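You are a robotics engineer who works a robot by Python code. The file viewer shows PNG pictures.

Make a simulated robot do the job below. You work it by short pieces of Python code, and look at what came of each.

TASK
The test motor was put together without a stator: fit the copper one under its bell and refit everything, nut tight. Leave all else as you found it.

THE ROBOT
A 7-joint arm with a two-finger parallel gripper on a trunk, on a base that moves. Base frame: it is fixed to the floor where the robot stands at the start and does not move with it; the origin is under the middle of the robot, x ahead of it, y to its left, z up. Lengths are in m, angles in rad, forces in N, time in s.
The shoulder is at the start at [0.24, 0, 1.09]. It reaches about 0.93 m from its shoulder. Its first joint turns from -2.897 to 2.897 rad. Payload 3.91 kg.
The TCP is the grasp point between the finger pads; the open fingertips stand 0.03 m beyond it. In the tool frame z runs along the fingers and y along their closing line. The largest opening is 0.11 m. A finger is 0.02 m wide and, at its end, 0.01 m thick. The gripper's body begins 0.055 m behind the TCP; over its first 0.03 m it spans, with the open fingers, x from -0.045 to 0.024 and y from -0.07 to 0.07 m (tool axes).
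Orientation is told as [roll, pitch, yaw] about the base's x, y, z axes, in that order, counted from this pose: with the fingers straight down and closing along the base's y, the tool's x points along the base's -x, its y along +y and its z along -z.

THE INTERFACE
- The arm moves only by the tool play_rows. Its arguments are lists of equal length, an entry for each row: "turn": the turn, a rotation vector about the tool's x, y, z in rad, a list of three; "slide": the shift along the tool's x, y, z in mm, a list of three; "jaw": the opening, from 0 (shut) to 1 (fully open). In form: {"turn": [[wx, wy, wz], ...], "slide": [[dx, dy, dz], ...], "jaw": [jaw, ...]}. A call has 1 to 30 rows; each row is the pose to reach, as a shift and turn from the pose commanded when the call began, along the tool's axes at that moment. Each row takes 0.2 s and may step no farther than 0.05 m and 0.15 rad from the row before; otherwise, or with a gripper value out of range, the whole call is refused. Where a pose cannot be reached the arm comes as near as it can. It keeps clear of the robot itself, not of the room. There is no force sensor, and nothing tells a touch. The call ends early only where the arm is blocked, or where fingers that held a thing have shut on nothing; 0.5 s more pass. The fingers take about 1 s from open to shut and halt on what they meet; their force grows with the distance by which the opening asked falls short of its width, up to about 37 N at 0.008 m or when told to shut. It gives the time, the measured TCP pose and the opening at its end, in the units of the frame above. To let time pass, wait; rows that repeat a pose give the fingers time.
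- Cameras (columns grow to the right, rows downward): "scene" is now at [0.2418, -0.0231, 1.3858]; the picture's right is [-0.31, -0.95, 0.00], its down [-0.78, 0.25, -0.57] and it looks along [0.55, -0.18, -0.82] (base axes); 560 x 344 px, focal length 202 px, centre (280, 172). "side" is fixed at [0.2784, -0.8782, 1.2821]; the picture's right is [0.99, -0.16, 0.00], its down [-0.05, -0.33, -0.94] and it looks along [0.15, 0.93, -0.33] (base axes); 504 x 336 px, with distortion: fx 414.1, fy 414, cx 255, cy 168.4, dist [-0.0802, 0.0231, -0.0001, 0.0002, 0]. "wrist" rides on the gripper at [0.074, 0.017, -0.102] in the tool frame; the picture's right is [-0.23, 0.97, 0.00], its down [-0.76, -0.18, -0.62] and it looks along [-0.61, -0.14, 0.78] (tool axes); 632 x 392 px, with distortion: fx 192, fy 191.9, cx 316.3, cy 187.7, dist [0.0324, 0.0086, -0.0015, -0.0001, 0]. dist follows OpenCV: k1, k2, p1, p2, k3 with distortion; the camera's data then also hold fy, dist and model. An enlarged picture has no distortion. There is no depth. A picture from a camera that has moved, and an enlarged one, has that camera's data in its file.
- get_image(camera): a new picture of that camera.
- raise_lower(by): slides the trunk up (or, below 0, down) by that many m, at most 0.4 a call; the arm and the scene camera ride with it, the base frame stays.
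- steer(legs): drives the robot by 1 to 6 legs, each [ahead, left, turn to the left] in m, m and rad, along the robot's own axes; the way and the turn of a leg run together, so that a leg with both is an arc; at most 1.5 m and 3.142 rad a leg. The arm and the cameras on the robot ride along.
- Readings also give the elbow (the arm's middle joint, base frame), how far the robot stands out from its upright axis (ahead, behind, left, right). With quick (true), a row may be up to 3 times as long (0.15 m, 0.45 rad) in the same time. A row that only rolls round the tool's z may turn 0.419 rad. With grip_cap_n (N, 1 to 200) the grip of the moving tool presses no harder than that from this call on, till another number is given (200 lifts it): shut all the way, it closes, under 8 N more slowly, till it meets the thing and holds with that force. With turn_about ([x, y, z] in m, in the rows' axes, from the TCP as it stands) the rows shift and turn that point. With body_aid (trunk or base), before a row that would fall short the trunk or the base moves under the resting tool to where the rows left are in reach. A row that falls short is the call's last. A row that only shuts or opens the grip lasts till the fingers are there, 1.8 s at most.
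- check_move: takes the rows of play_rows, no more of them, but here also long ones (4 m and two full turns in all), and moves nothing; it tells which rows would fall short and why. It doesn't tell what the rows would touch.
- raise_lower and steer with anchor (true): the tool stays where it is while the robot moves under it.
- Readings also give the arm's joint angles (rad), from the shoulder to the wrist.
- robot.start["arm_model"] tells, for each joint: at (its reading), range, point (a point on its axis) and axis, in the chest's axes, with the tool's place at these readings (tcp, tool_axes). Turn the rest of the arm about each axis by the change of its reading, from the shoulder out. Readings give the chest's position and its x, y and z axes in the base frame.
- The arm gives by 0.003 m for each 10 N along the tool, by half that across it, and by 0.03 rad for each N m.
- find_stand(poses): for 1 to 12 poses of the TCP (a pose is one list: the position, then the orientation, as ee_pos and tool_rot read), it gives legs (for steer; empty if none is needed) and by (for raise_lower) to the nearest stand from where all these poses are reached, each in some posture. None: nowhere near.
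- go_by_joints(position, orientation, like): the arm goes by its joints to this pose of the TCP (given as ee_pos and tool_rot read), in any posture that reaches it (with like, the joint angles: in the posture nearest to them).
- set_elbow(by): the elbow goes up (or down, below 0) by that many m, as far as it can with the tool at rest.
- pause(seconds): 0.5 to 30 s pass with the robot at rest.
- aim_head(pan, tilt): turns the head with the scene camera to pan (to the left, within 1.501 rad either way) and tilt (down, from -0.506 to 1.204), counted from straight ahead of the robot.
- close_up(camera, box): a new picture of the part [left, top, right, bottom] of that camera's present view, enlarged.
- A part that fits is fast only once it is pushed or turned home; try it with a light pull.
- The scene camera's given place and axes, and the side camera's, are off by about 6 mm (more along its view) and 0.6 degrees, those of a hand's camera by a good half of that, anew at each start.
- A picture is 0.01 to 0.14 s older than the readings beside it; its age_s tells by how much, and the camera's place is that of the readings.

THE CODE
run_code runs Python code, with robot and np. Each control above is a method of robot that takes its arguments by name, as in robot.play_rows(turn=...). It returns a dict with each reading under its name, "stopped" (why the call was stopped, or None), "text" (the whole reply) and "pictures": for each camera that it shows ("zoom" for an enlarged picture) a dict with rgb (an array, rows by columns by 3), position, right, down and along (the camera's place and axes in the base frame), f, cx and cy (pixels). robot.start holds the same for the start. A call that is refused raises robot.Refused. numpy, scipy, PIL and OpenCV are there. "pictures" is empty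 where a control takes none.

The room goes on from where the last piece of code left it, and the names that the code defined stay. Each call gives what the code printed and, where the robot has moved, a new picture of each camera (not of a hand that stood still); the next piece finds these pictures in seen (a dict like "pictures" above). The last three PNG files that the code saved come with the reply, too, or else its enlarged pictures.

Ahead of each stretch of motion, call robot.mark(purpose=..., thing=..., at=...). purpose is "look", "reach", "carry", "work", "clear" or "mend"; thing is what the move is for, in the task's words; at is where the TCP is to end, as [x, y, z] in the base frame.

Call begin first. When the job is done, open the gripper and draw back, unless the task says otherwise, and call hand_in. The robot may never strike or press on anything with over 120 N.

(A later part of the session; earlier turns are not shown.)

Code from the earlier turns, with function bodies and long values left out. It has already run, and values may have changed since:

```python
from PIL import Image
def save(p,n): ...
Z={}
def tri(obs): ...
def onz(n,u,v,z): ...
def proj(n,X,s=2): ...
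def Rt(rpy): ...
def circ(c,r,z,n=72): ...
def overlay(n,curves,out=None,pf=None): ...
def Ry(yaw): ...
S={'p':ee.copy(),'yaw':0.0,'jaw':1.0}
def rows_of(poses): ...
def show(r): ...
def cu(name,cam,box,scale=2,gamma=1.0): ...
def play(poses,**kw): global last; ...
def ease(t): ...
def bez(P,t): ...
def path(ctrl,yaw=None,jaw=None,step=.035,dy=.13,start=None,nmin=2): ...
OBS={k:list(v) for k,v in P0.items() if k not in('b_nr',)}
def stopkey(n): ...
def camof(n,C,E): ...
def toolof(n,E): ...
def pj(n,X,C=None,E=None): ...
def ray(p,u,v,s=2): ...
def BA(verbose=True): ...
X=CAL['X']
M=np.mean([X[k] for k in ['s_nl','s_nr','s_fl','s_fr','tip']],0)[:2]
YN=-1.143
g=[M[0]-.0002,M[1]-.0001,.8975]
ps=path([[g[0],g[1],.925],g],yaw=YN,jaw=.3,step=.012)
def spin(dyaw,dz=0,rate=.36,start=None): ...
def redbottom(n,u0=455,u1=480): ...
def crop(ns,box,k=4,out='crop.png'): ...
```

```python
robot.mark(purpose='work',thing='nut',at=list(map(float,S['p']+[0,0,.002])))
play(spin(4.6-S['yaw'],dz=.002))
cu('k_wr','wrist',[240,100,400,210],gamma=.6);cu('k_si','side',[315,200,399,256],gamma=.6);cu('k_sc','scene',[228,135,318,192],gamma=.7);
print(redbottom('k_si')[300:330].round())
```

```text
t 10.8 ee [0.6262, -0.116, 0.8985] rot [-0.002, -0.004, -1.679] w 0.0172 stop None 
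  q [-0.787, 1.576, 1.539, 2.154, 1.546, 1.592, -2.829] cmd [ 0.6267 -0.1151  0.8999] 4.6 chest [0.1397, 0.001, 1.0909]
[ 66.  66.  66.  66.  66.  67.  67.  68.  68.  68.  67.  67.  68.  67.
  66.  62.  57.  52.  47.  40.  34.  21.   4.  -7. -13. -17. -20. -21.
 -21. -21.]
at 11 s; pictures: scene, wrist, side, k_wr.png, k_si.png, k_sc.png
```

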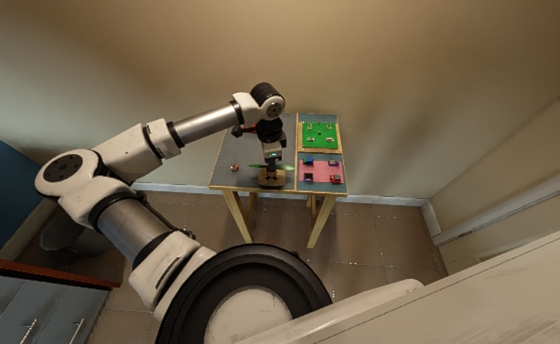

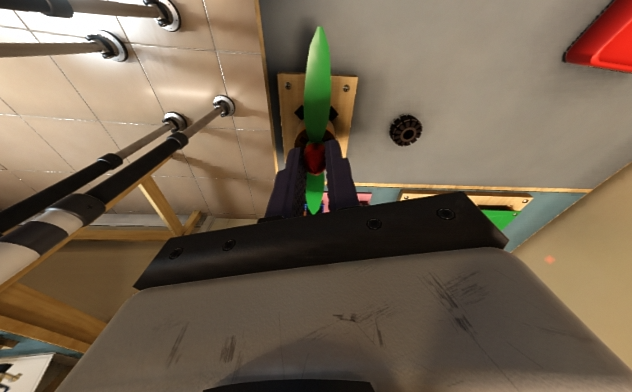

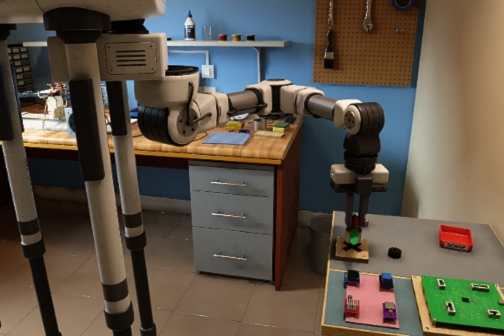

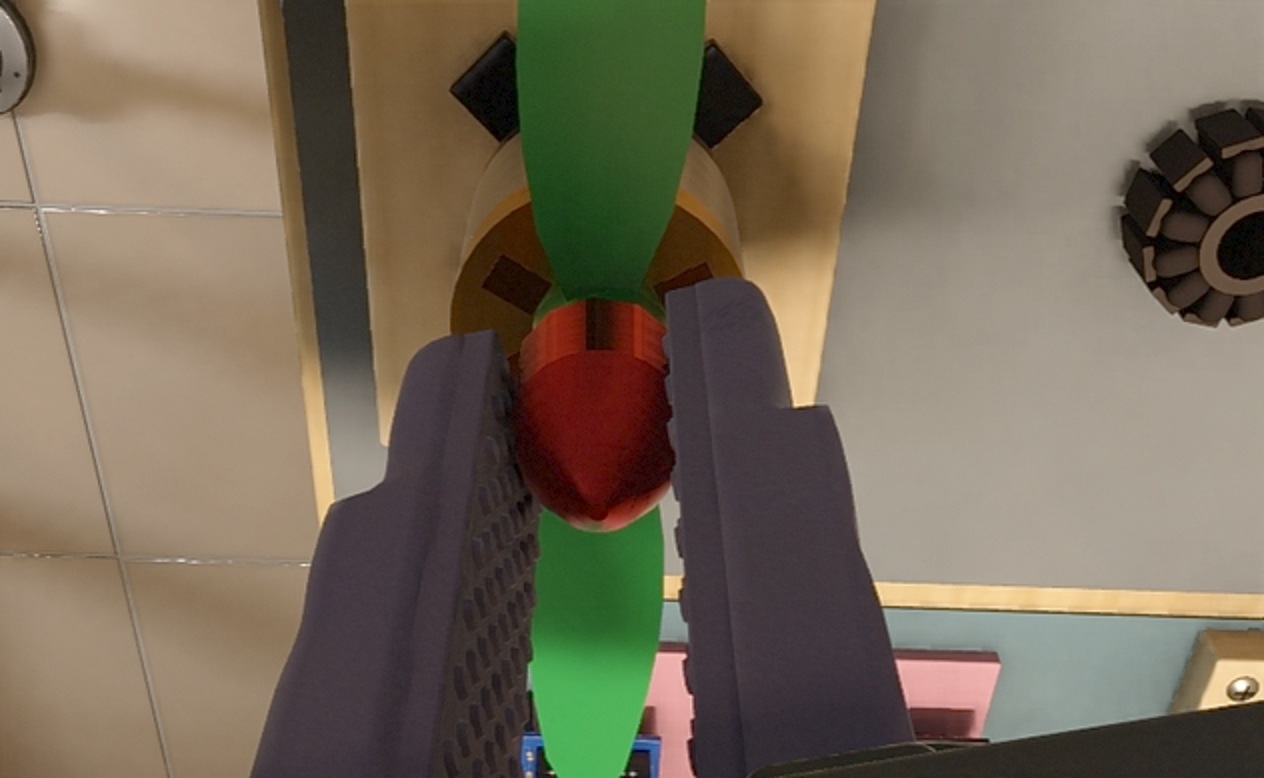

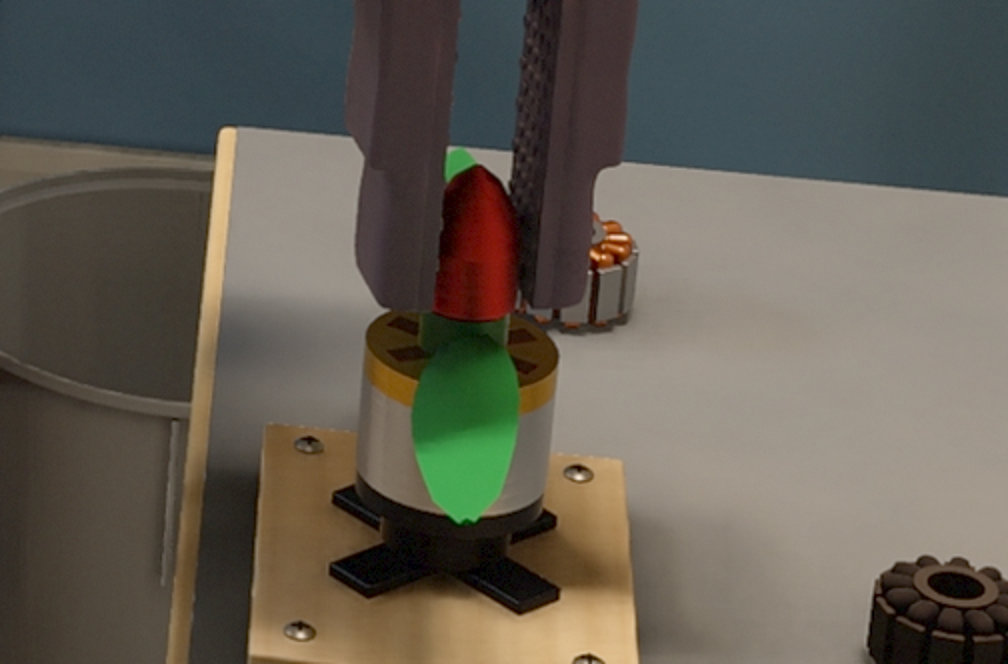

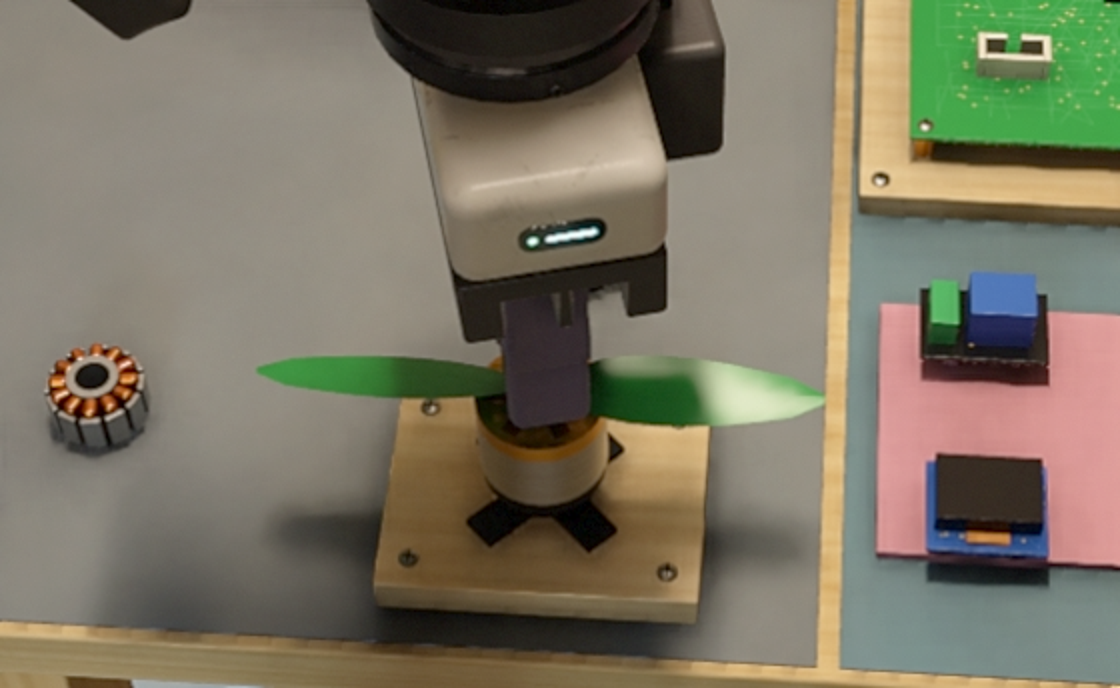

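```python
robot.mark(purpose='work',thing='nut',at=list(map(float,S['p']+[0,0,.0025])))
play(path([S['p']+[0,0,.0025]]))
cu('l_wr','wrist',[240,100,400,210],gamma=.6);cu('l_si','side',[315,200,399,256],gamma=.6)
print(redbottom('l_si')[300:330].round())
```

```text
t 11.4 ee [0.6263, -0.116, 0.8986] rot [-0.004, -0.004, -1.679] w 0.0172 stop None 
  q [-0.789, 1.578, 1.539, 2.154, 1.543, 1.592, -2.829] cmd [ 0.6267 -0.1151  0.9024] 4.6 chest [0.14, 0.0008, 1.0907]
[ 69.  70.  71.  71.  70.  69.  69.  69.  68.  68.  67.  67.  67.  67.
  66.  63.  58.  53.  47.  40.  31.  19.   2.  -9. -15. -18. -20. -20.
 -21. -21.]
at 11 s; pictures: scene, wrist, side, l_wr.png, l_si.png
```

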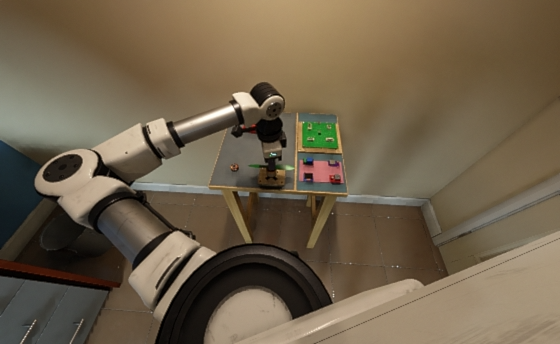

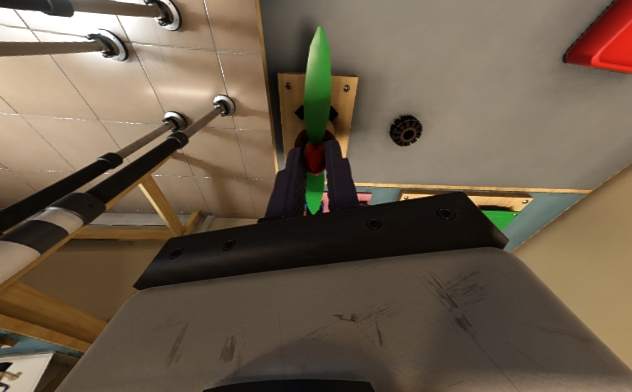

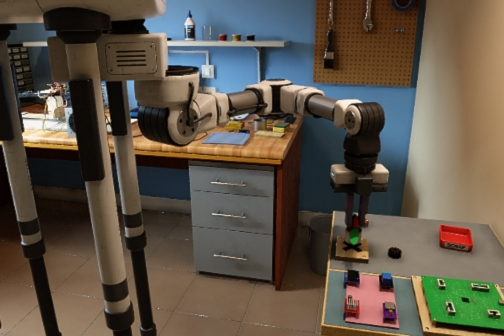

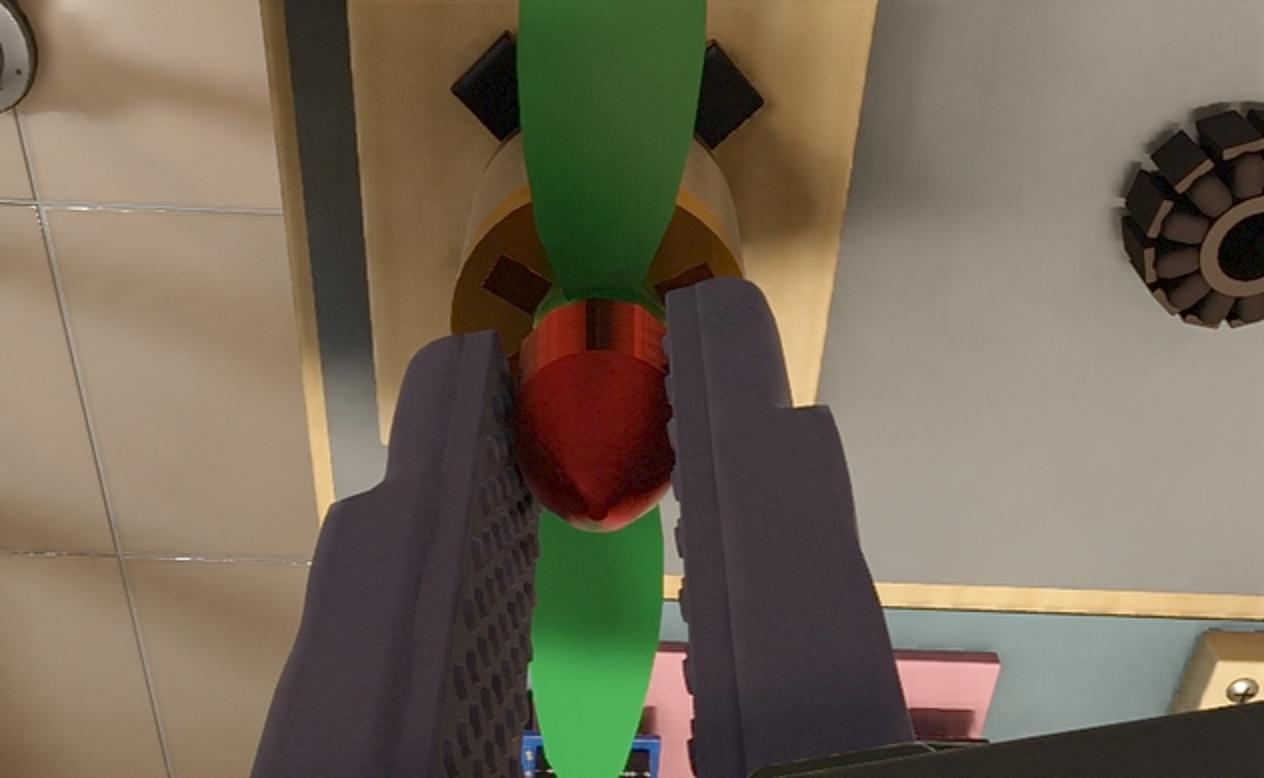

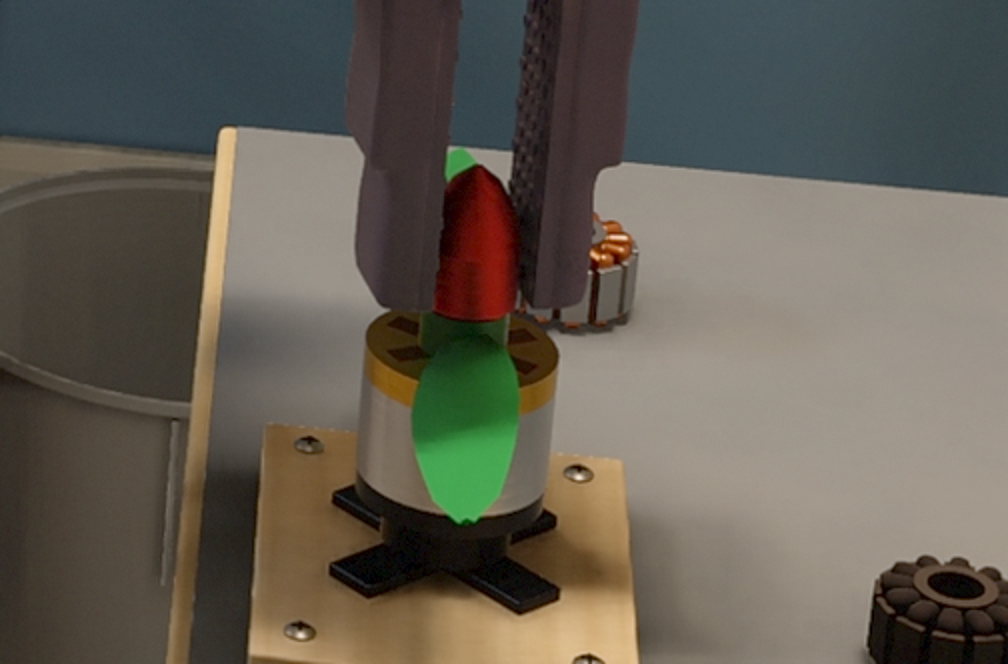

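```python
g2=np.array([g[0],g[1],.898])
robot.mark(purpose='reach',thing='nut',at=g2.tolist())
y=S['yaw']
ps=[(g2+[0,0,.0008],y,0),(g2+[0,0,.0008],y,.28)]
ps+=spin(YN-y,dz=-.0008,rate=.41,start=ps[-1])
ps+=[(g2,YN,0)]
play(ps)
cu('m0_wr','wrist',[240,100,400,210],gamma=.6)
robot.mark(purpose='work',thing='nut',at=(g2+[0,0,.0035]).tolist())
play(spin(4.6-YN,dz=.0035))
cu('m_wr','wrist',[240,100,400,210],gamma=.6);cu('m_si','side',[315,200,399,256],gamma=.6)
print(redbottom('m_si')[295:330].round())
```

```text
t 16.5 ee [0.6263, -0.1157, 0.8988] rot [-0.004, 0.002, -1.149] w 0.0175 stop None 
  q [-0.785, 1.553, 1.522, 2.152, 1.555, 1.623, 2.923] cmd [ 0.6267 -0.1151  0.898 ] -1.143 chest [0.1402, -0.0007, 1.0903]
t 20.5 ee [0.6258, -0.116, 0.899] rot [-0.005, -0.003, -1.683] w 0.0175 stop None 
  q [-0.789, 1.578, 1.546, 2.155, 1.548, 1.585, -2.824] cmd [ 0.6267 -0.1151  0.9015] 4.6 chest [0.1404, 0.0001, 1.0946]
[ 71.  70.  70.  70.  70.  69.  69.  70.  70.  70.  70.  71.  71.  70.
  69.  68.  64.  58.  52.  46.  40.  33.  24.  12.   3.  -4. -10. -12.
 -15. -17. -19. -22. -23. -22. -22.]
at 21 s; pictures: scene, wrist, side, m0_wr.png, m_wr.png, m_si.png
```

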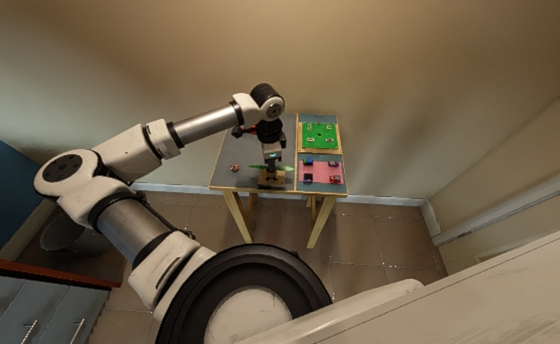

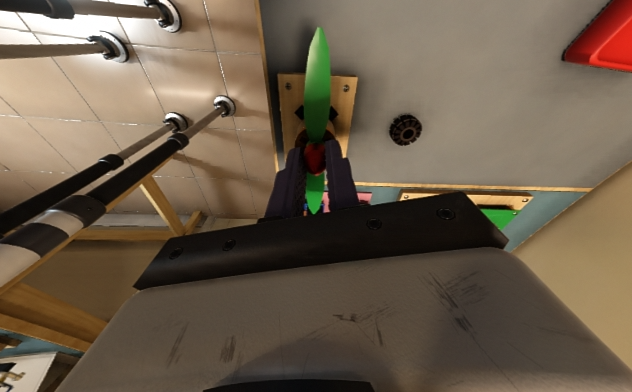

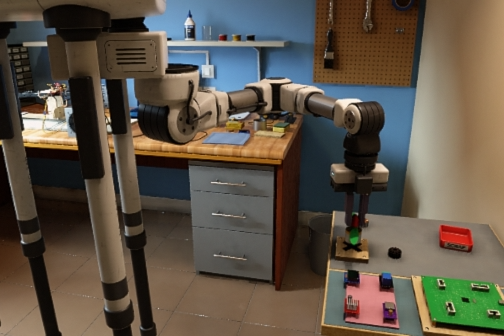

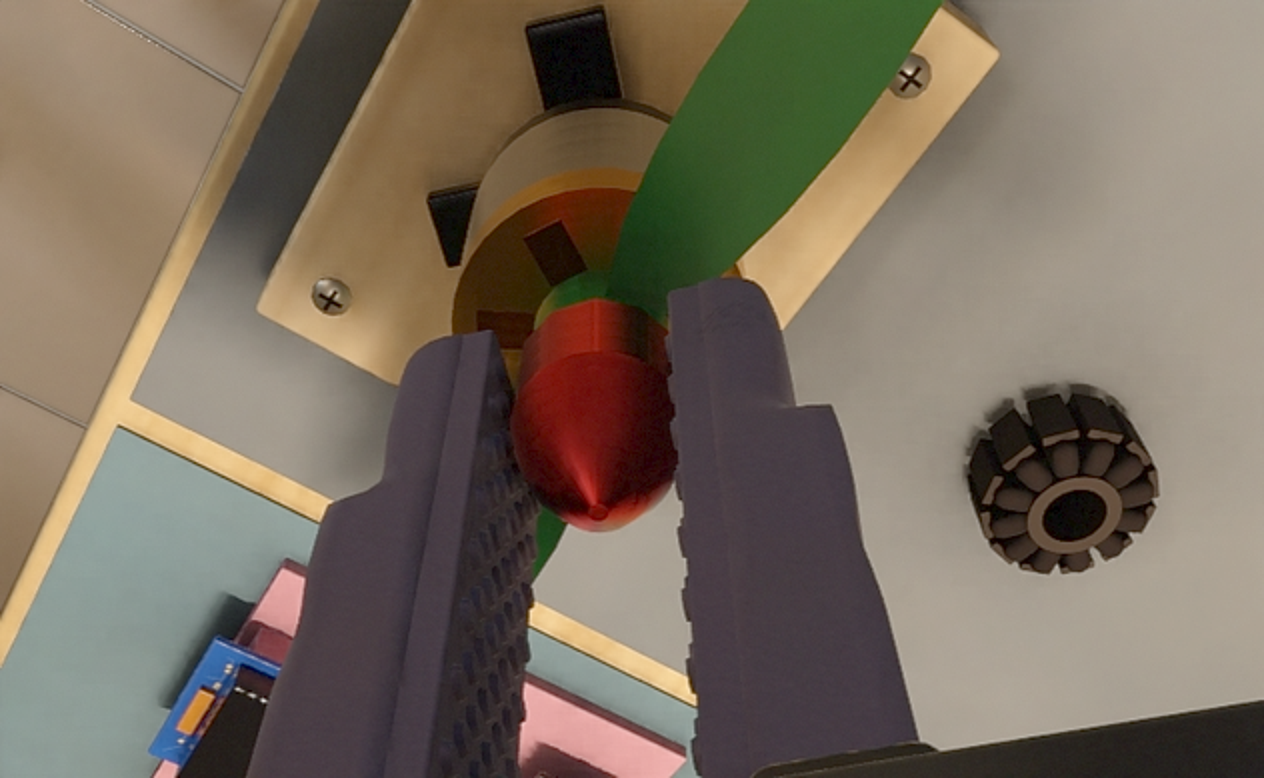

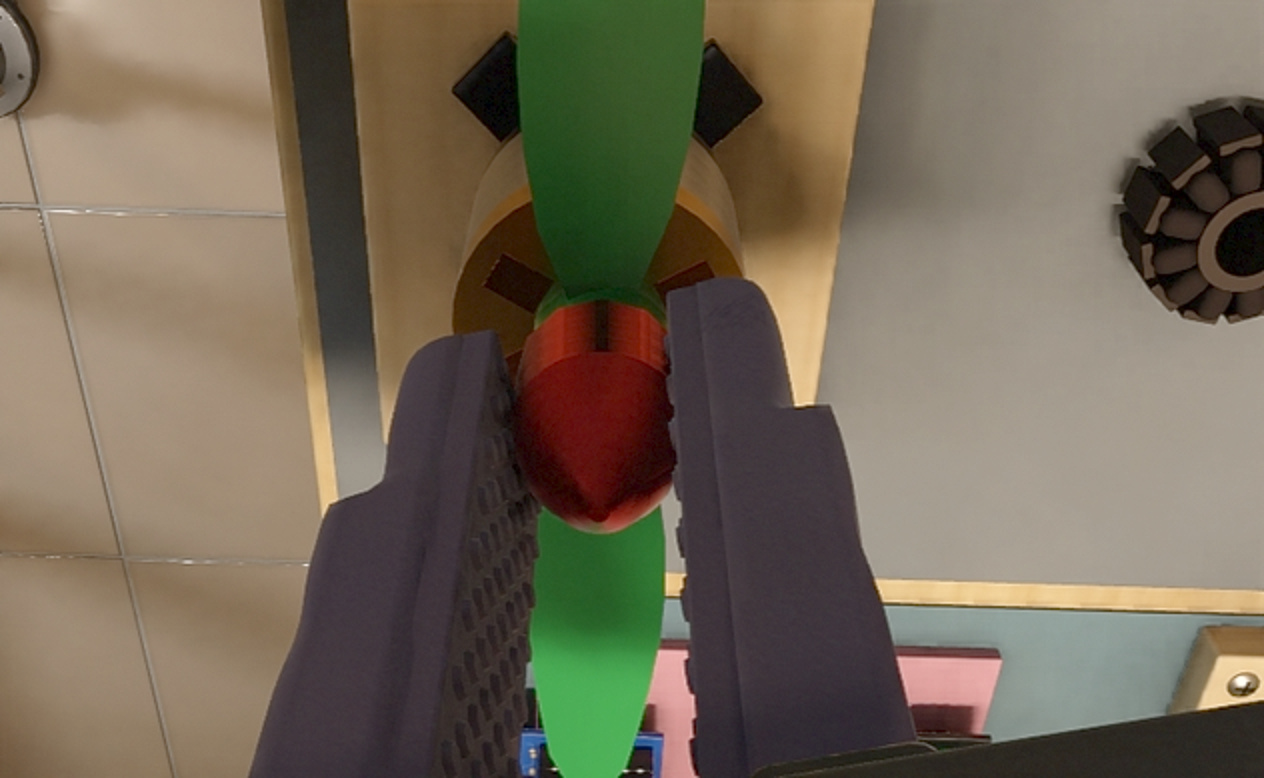

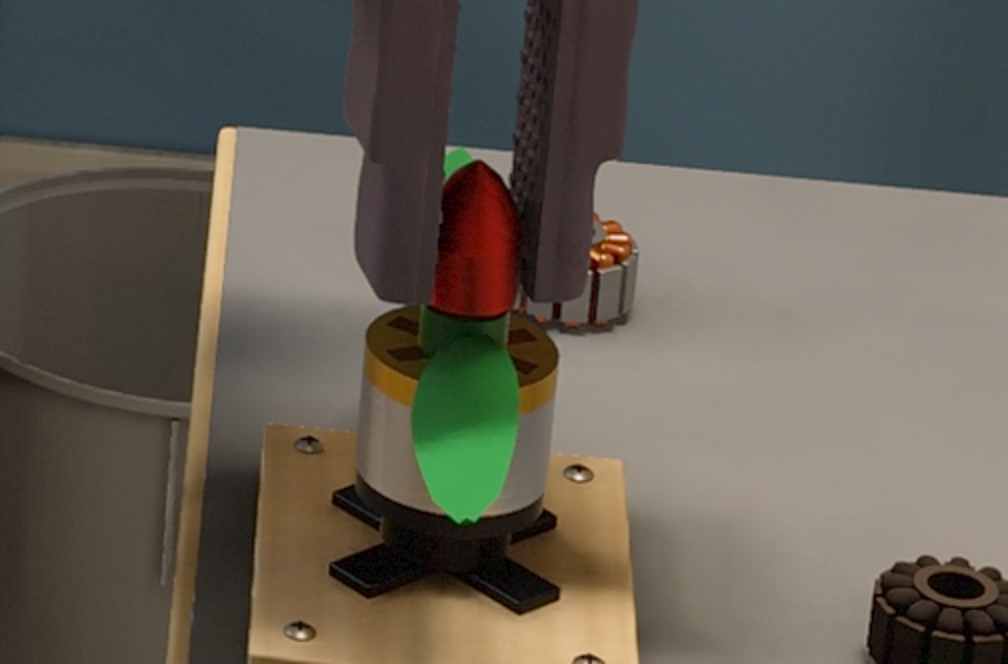

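```python
g2=np.array([g[0],g[1],.899])
robot.mark(purpose='reach',thing='nut',at=g2.tolist())
y=S['yaw']
ps=[(g2+[0,0,.0008],y,0),(g2+[0,0,.0008],y,.28)]
ps+=spin(YN-y,dz=-.0008,rate=.41,start=ps[-1])
ps+=[(g2,YN,0)]
play(ps)
cu('n0_si','side',[315,200,399,256],gamma=.6)
robot.mark(purpose='work',thing='nut',at=(g2+[0,0,.004]).tolist())
play(spin(4.6-YN,dz=.004))
cu('n_wr','wrist',[240,100,400,210],gamma=.6);cu('n_si','side',[315,200,399,256],gamma=.6)
print(redbottom('n_si')[285:330].round())
```

```text
t 25.6 ee [0.6259, -0.1157, 0.8972] rot [-0.003, 0.0, -1.142] w 0.0176 stop None 
  q [-0.787, 1.567, 1.541, 2.152, 1.553, 1.597, 2.916] cmd [ 0.6267 -0.1151  0.899 ] -1.143 chest [0.1394, 0.0004, 1.0931]
t 29.6 ee [0.6261, -0.1159, 0.8997] rot [-0.004, -0.004, -1.685] w 0.0176 stop None 
  q [-0.789, 1.592, 1.553, 2.155, 1.541, 1.571, -2.822] cmd [ 0.6267 -0.1151  0.903 ] 4.6 chest [0.1408, -0.0001, 1.0941]
[ 75.  74.  74.  74.  74.  73.  73.  73.  73.  73.  73.  72.  73.  74.
  74.  73.  73.  73.  72.  72.  70.  67.  62.  55.  48.  42.  35.  26.
  17.   7.   2.  -0.  -2.  -3.  -5.  -8. -11. -13. -16. -19. -21. -21.
 -21. -22. -22.]
at 30 s; pictures: scene, wrist, side, n0_si.png, n_wr.png, n_si.png
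```

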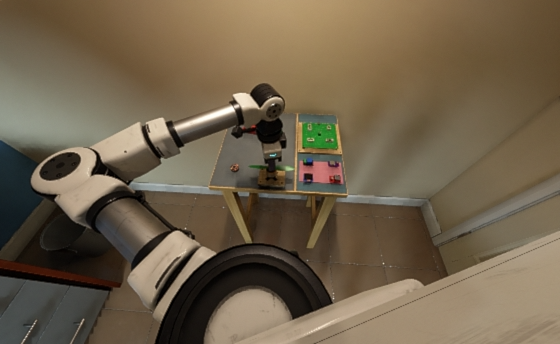

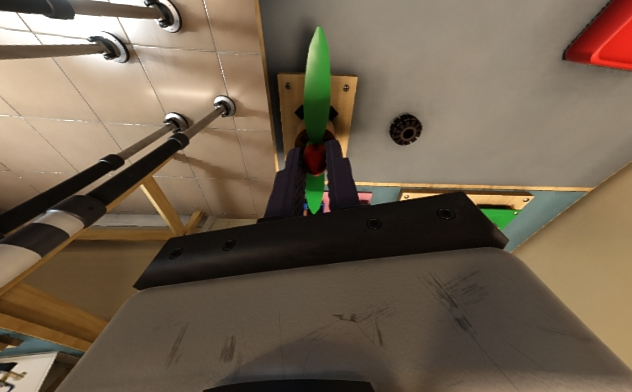

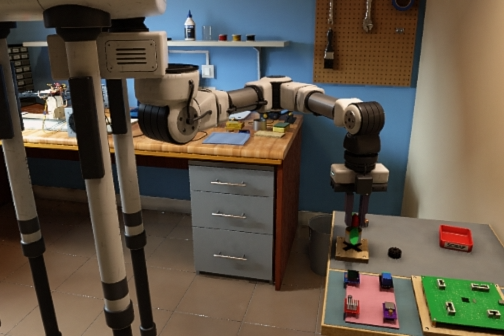

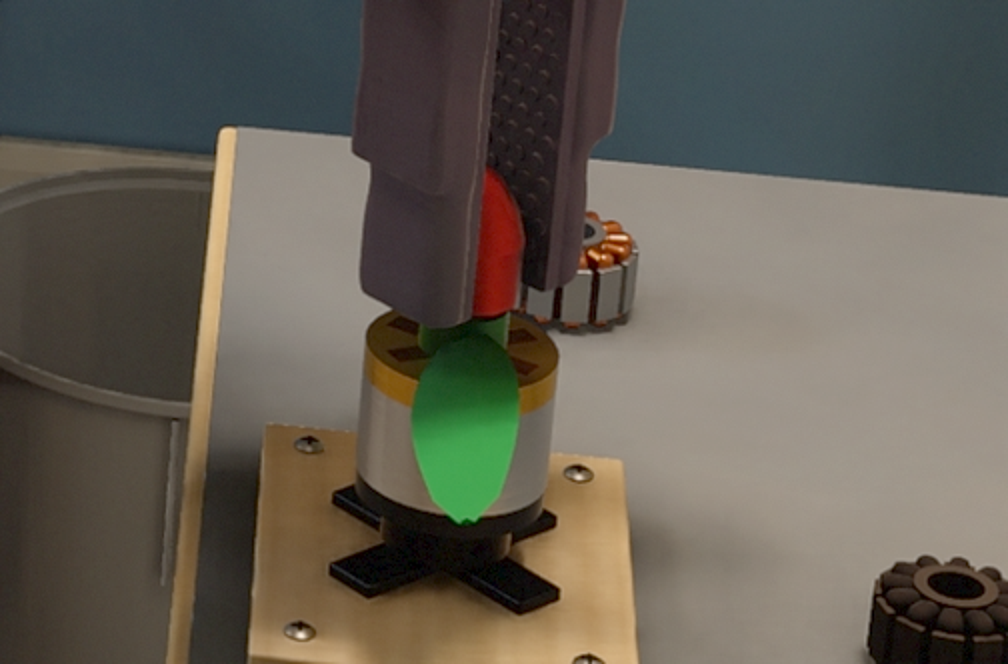

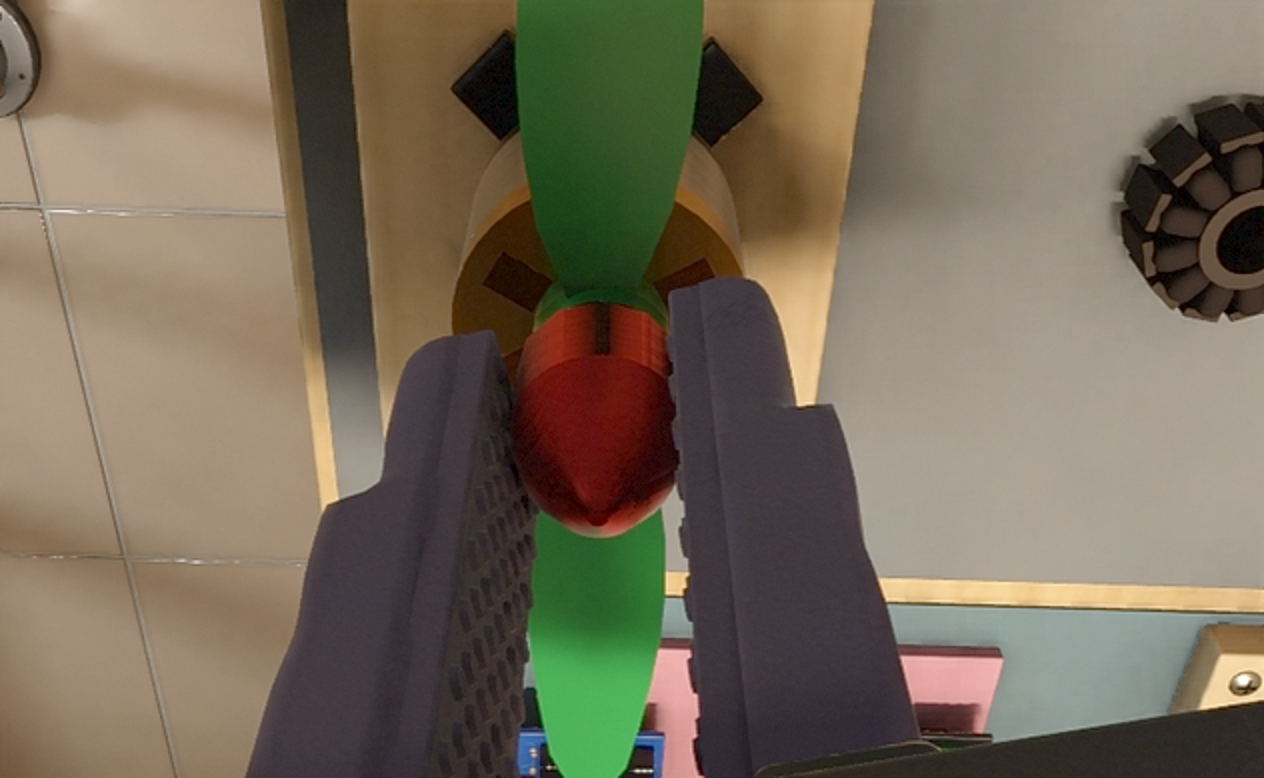

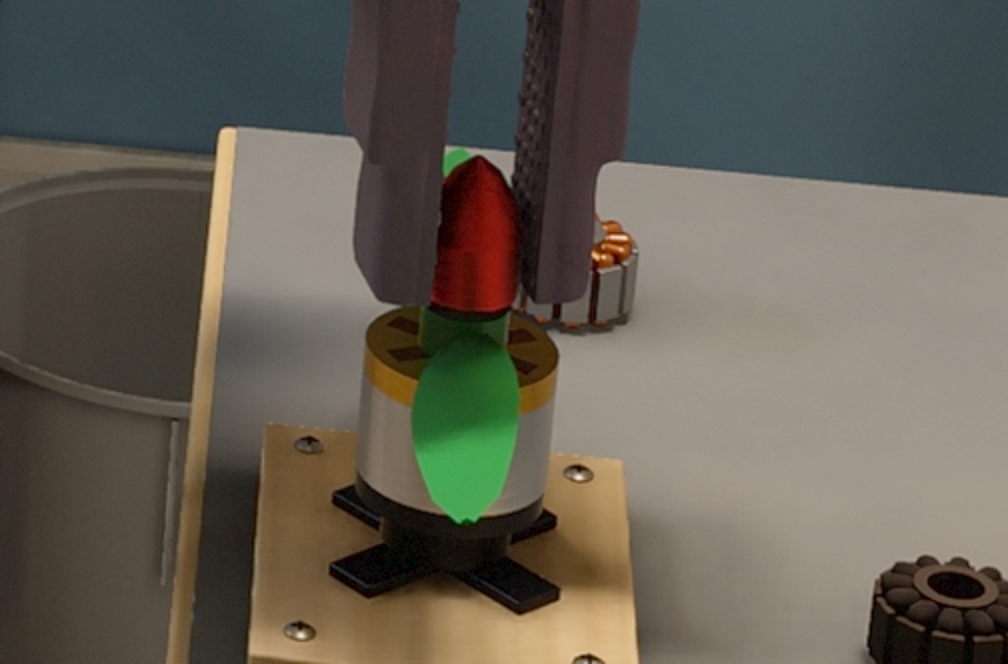

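```python
def stroke_off(z,tag):
    g2=np.array([g[0],g[1],z])
    robot.mark(purpose='reach',thing='nut',at=g2.tolist())
    y=S['yaw']
    ps=[(g2+[0,0,.0008],y,0),(g2+[0,0,.0008],y,.28)]
    ps+=spin(YN-y,dz=-.0008,rate=.41,start=ps[-1])
    ps+=[(g2,YN,0)]
    play(ps)
    robot.mark(purpose='work',thing='nut',at=(g2+[0,0,.004]).tolist())
    play(spin(4.6-YN,dz=.004))
    cu(tag+'_wr','wrist',[240,100,400,210],gamma=.6);cu(tag+'_si','side',[315,200,399,256],gamma=.6)
    print(redbottom(tag+'_si')[285:330].round())
stroke_off(.9001,'p')
```

```text
t 34.6 ee [0.6266, -0.1158, 0.9011] rot [-0.001, -0.006, -1.146] w 0.0176 stop None 
  q [-0.789, 1.564, 1.532, 2.157, 1.557, 1.602, 2.92] cmd [ 0.6267 -0.1151  0.9001] -1.143 chest [0.1399, 0.0008, 1.0924]
t 38.6 ee [0.6265, -0.1155, 0.9004] rot [-0.001, 0.001, -1.679] w 0.0175 stop None 
  q [-0.787, 1.59, 1.566, 2.155, 1.552, 1.566, -2.833] cmd [ 0.6267 -0.1151  0.9041] 4.6 chest [0.1406, 0.0002, 1.102]
[ 75.  75.  74.  74.  73.  73.  74.  75.  76.  76.  76.  75.  75.  75.
  74.  72.  71.  68.  64.  59.  53.  48.  39.  28.  20.  16.  12.   9.
   5.   1.  -2.  -4.  -5.  -7.  -9. -13. -16. -18. -20. -22. -23. -24.
 -23. -22. -22.]
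at 39 s; pictures: scene, wrist, side, p_wr.png, p_si.png
```

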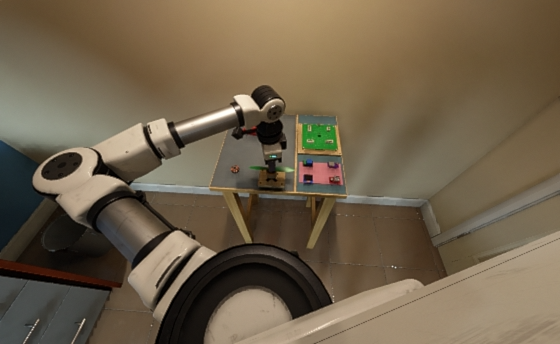

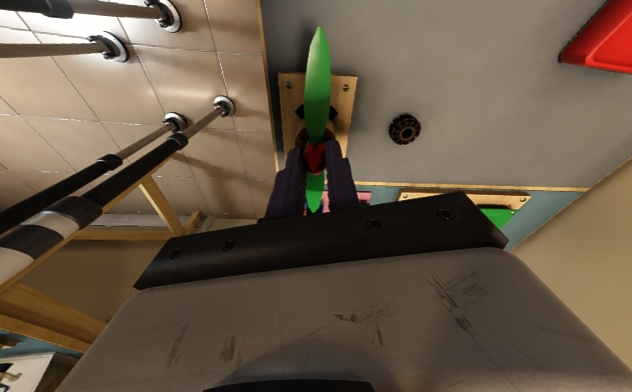

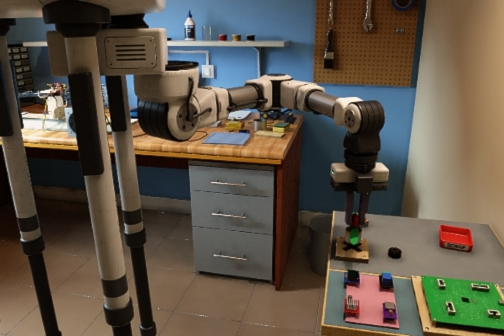

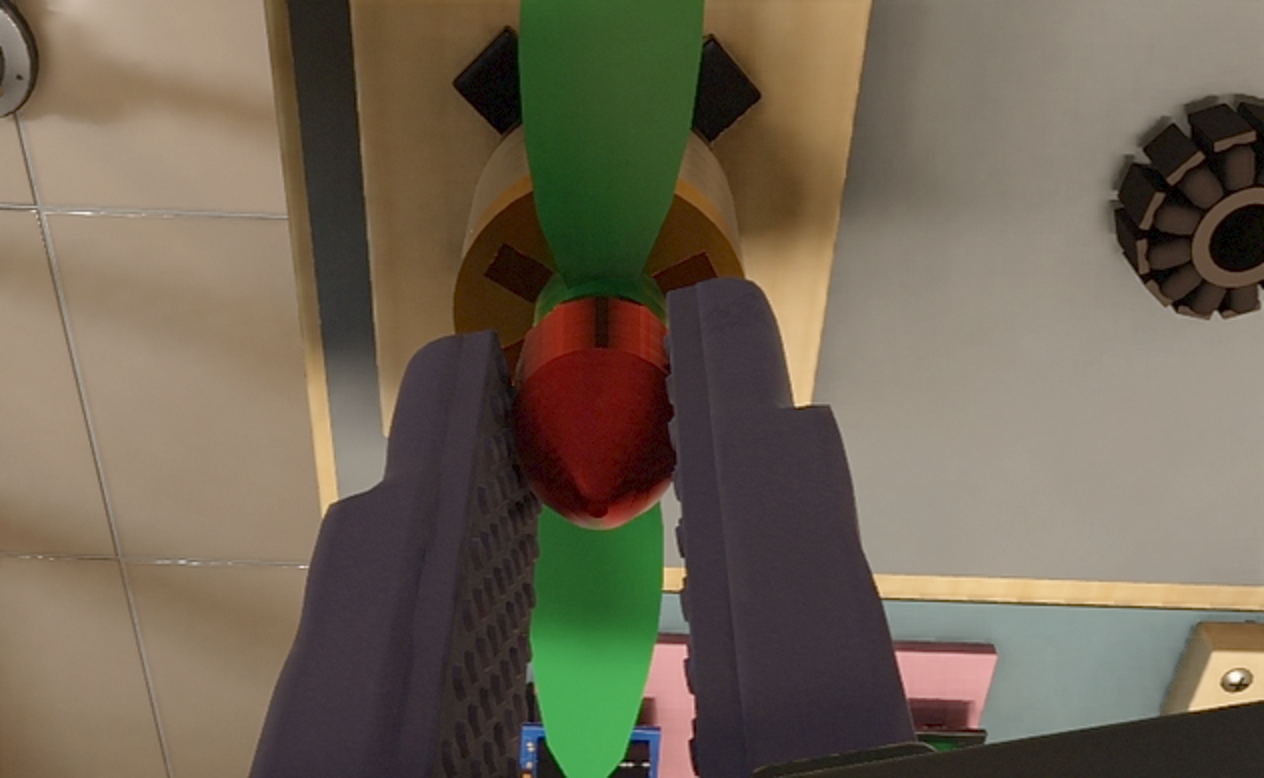

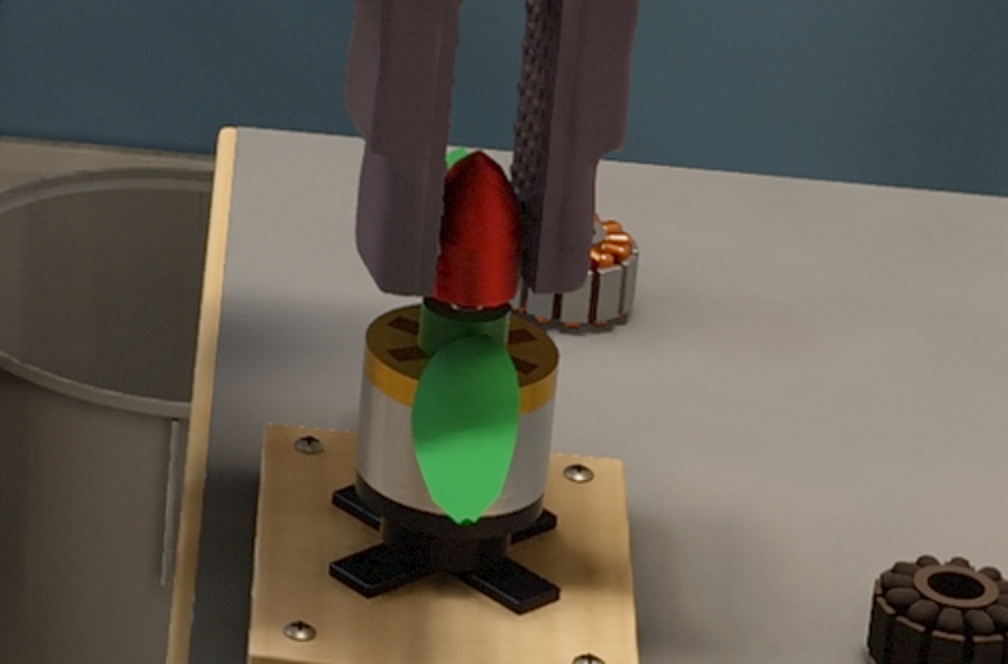

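```python
stroke_off(.9006,'q')
```

```text
t 43.8 ee [0.6269, -0.1164, 0.8998] rot [0.0, 0.002, -1.146] w 0.0175 stop None 
  q [-0.785, 1.571, 1.562, 2.154, 1.564, 1.58, 2.92] cmd [ 0.6267 -0.1151  0.9006] -1.143 chest [0.1403, 0.0002, 1.102]
t 47.9 ee [0.626, -0.1156, 0.9031] rot [-0.001, -0.001, -1.681] w 0.0175 stop None 
  q [-0.789, 1.604, 1.567, 2.155, 1.539, 1.555, -2.827] cmd [ 0.6267 -0.1151  0.9046] 4.6 chest [0.1403, 0.0002, 1.1025]
[ 41.  34.  30.  28.  28.  29.  29.  29.  29.  28.  27.  27.  26.  24.
  23.  22.  21.  21.  21.  21.  21.  21.  18.  15.  12.   9.   5.  -0.
  -4.  -8. -10. -11. -12. -14. -16. -20. -21. -20. -21. -22. -24. -24.
 -25. -26. -26.]
at 48 s; pictures: scene, wrist, side, q_wr.png, q_si.png
```

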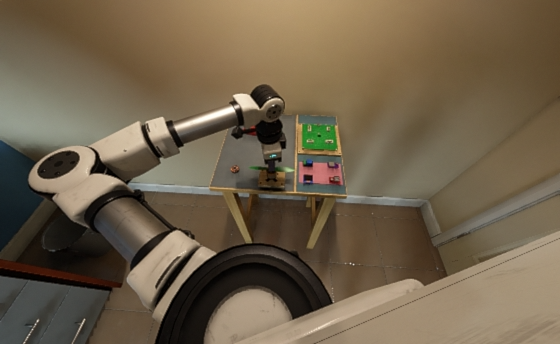

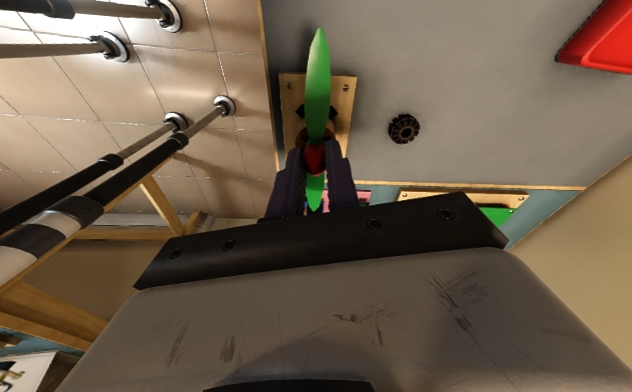

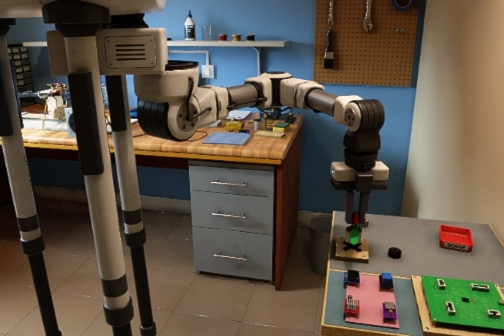

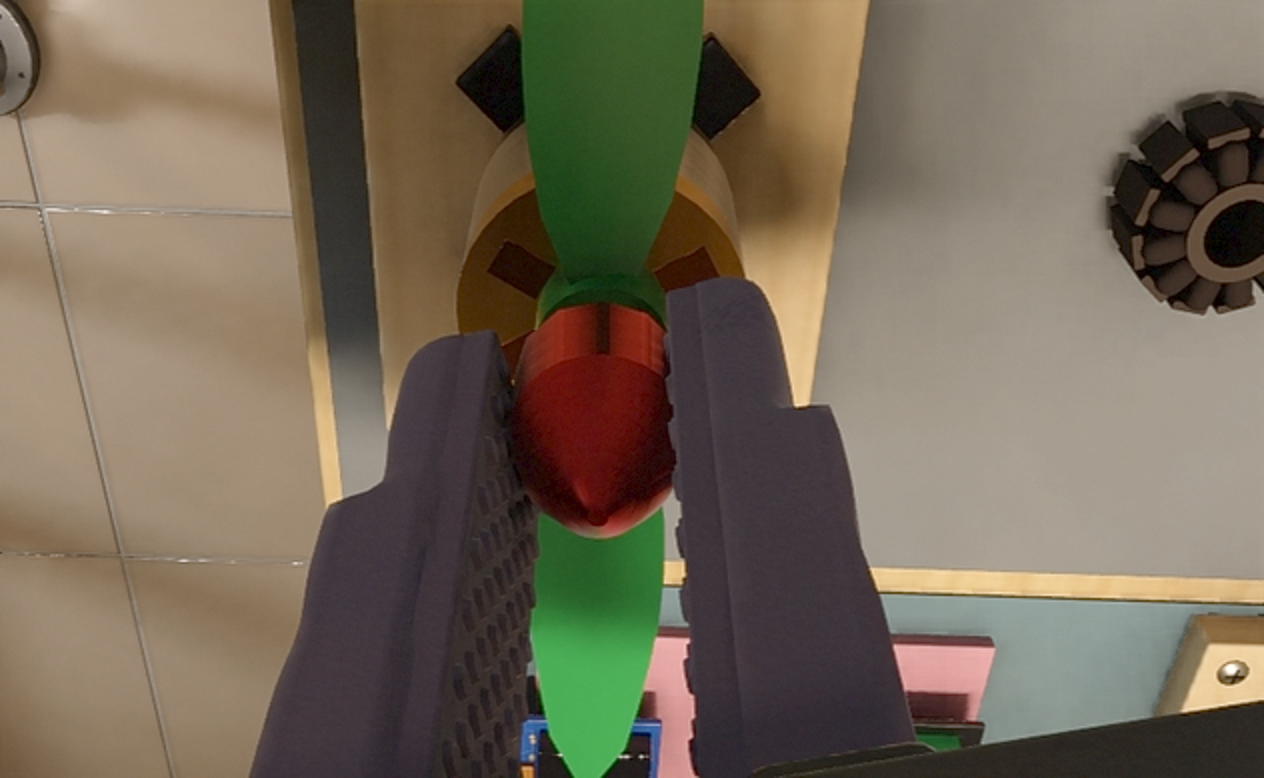

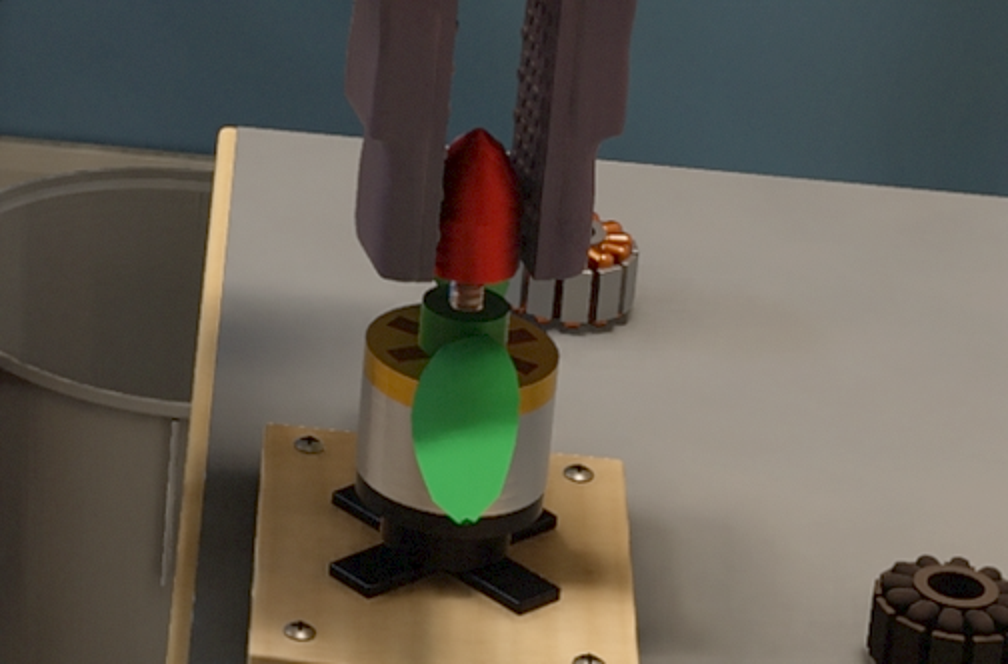

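```python
def onaxis(n,u,v,c):
    o,d=ray(Z[n],u,v);t=(np.array(c[:2])-o[:2])@d[:2]/(d[:2]@d[:2]);return o+t*d
print('tip now',onaxis('q_si',481,128.5,M),'tip0',onaxis('h2_si',478,289,M))
print(tri([('q_si',481,128.5),('q_wr',597,517)]))
a=np.arctan2(*(X['s_fl']+X['s_fr']-X['s_nl']-X['s_nr'])[[1,0]]);U=np.array([np.cos(a),np.sin(a)]);V=np.array([-U[1],U[0]]);print(np.degrees(a))
def uv(p): return np.array([(np.array(p[:2])-M)@U,(np.array(p[:2])-M)@V])
def xy(u,v,z): return np.r_[M+u*U+v*V,z]
for nm,q in dict(tray1=(648,243),tray2=(800,268),matl=(162,73),matl2=(878,139),matr=(140,333)).items(): print(nm,uv(onz('b_si',*q,.8)))
print('tray top',uv(onz('b_si',650,141,.82)))
print(uv(X['cop']),uv(X['blk']),np.degrees(np.arctan2(*(X['pl']-X['pr'])[[1,0]])))
print('table',tri([('a_sc',795,632),('a_si',254,571)]),onaxis('a_si',615,613,X['c_fr']),onaxis('a_si',254,571,X['c_nr']))
for s in [(.095,.06),(.16,.03),(.095,.125)]:
    print(xy(*s,.83),robot.check_move(**rows_of([(xy(*s,.93),4.338,0),(xy(*s,.83),4.338,0)]))['text'])
```

```text
tip now [ 0.6265 -0.1148  0.9004] tip0 [ 0.6266 -0.1149  0.8916]
(array([ 0.6258, -0.1148,  0.9005]), [np.float64(0.6), np.float64(0.6)])
-21.483672868403257
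tray1 [0.2006 0.0588]
tray2 [0.2692 0.0501]
matl [-0.0467  0.2056]
matl2 [0.3501 0.2094]
matr [-0.0455 -0.0806]
tray top [0.2132 0.1357]
[0.0263 0.1345] [ 0.0929 -0.0024] 68.75761162207033
table (array([ 0.5781, -0.1439,  0.7994]), [np.float64(0.4), np.float64(0.4)]) [ 0.6429 -0.1696  0.8001] [ 0.5782 -0.1444  0.7999]
[ 0.7373 -0.0939  0.83  ] every row is in reach
[ 0.7868 -0.1457  0.83  ] every row is in reach
[ 0.7611 -0.0335  0.83  ] every row is in reach
at 48 s; pictures: scene, wrist, side
```

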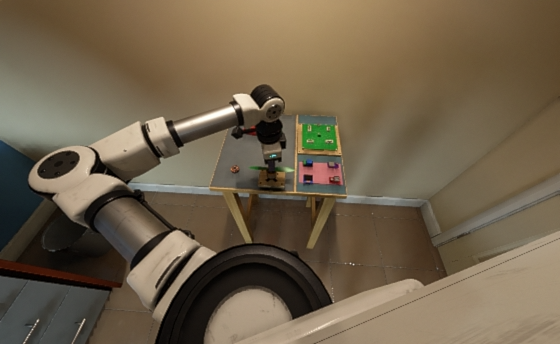

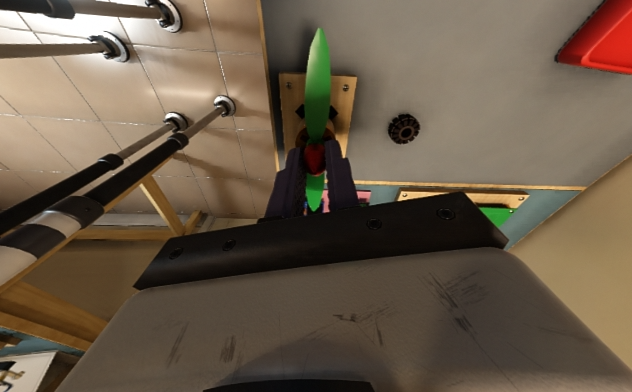

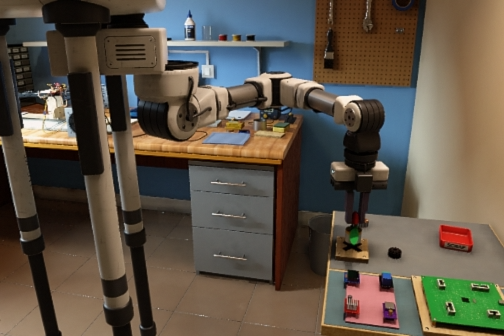

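```python
YG=float(a+1.5*np.pi)
def arc(dest,ztop,yaw=None,jaw=None,up=None,down=None,step=.032,start=None,jaw_from=0.0):
    """rise straight to `up`, curve over, come straight down from `down`"""
    p0,y0,j0=start or (S['p'],S['yaw'],S['jaw']);p0=np.array(p0,float);dest=np.array(dest,float)
    yaw=y0 if yaw is None else yaw; jaw=j0 if jaw is None else jaw
    A=np.r_[p0[:2],max(p0[2],up or 0)];B=np.r_[dest[:2],max(dest[2],down or 0)]
    T=np.linspace(0,1,150)
    C=np.array([p0]+[bez([A,np.r_[A[:2],ztop],np.r_[B[:2],ztop],B],t) for t in T]+[dest])
    L=np.r_[0,np.cumsum(np.linalg.norm(np.diff(C,axis=0),axis=1))]
    n=int(np.ceil(np.pi/2*L[-1]/step))
    while True:
        out=[]
        for i in range(1,n+1):
            s=ease(i/n)*L[-1];k=np.clip((s-L[1])/(L[-2]-L[1]),0,1)
            out.append((np.array([np.interp(s,L,C[:,m]) for m in range(3)]),y0+(yaw-y0)*k,j0+(jaw-j0)*k))
        if np.abs(np.diff([y0]+[o[1] for o in out])).max()<.145: return out
        n+=1
NUT=xy(.095,.06,.8305)
robot.mark(purpose='carry',thing='nut',at=NUT.tolist())
play(arc(NUT,.945,yaw=YG,up=.917,down=.86,step=.026))
cu('r_wr','wrist',[240,100,400,210],gamma=.6);cu('r_si','side',[330,205,414,261],gamma=.6);
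```

```text
t 50.8 ee [0.7372, -0.0942, 0.8309] rot [0.0, -0.001, -1.944] w 0.0175 stop None 
  q [-0.703, 1.492, 1.682, 1.772, 1.669, 1.478, -2.274] cmd [ 0.7373 -0.0939  0.8305] 4.337 chest [0.1406, -0.0002, 1.1058]
at 51 s; pictures: scene, wrist, side, r_wr.png, r_si.png
```

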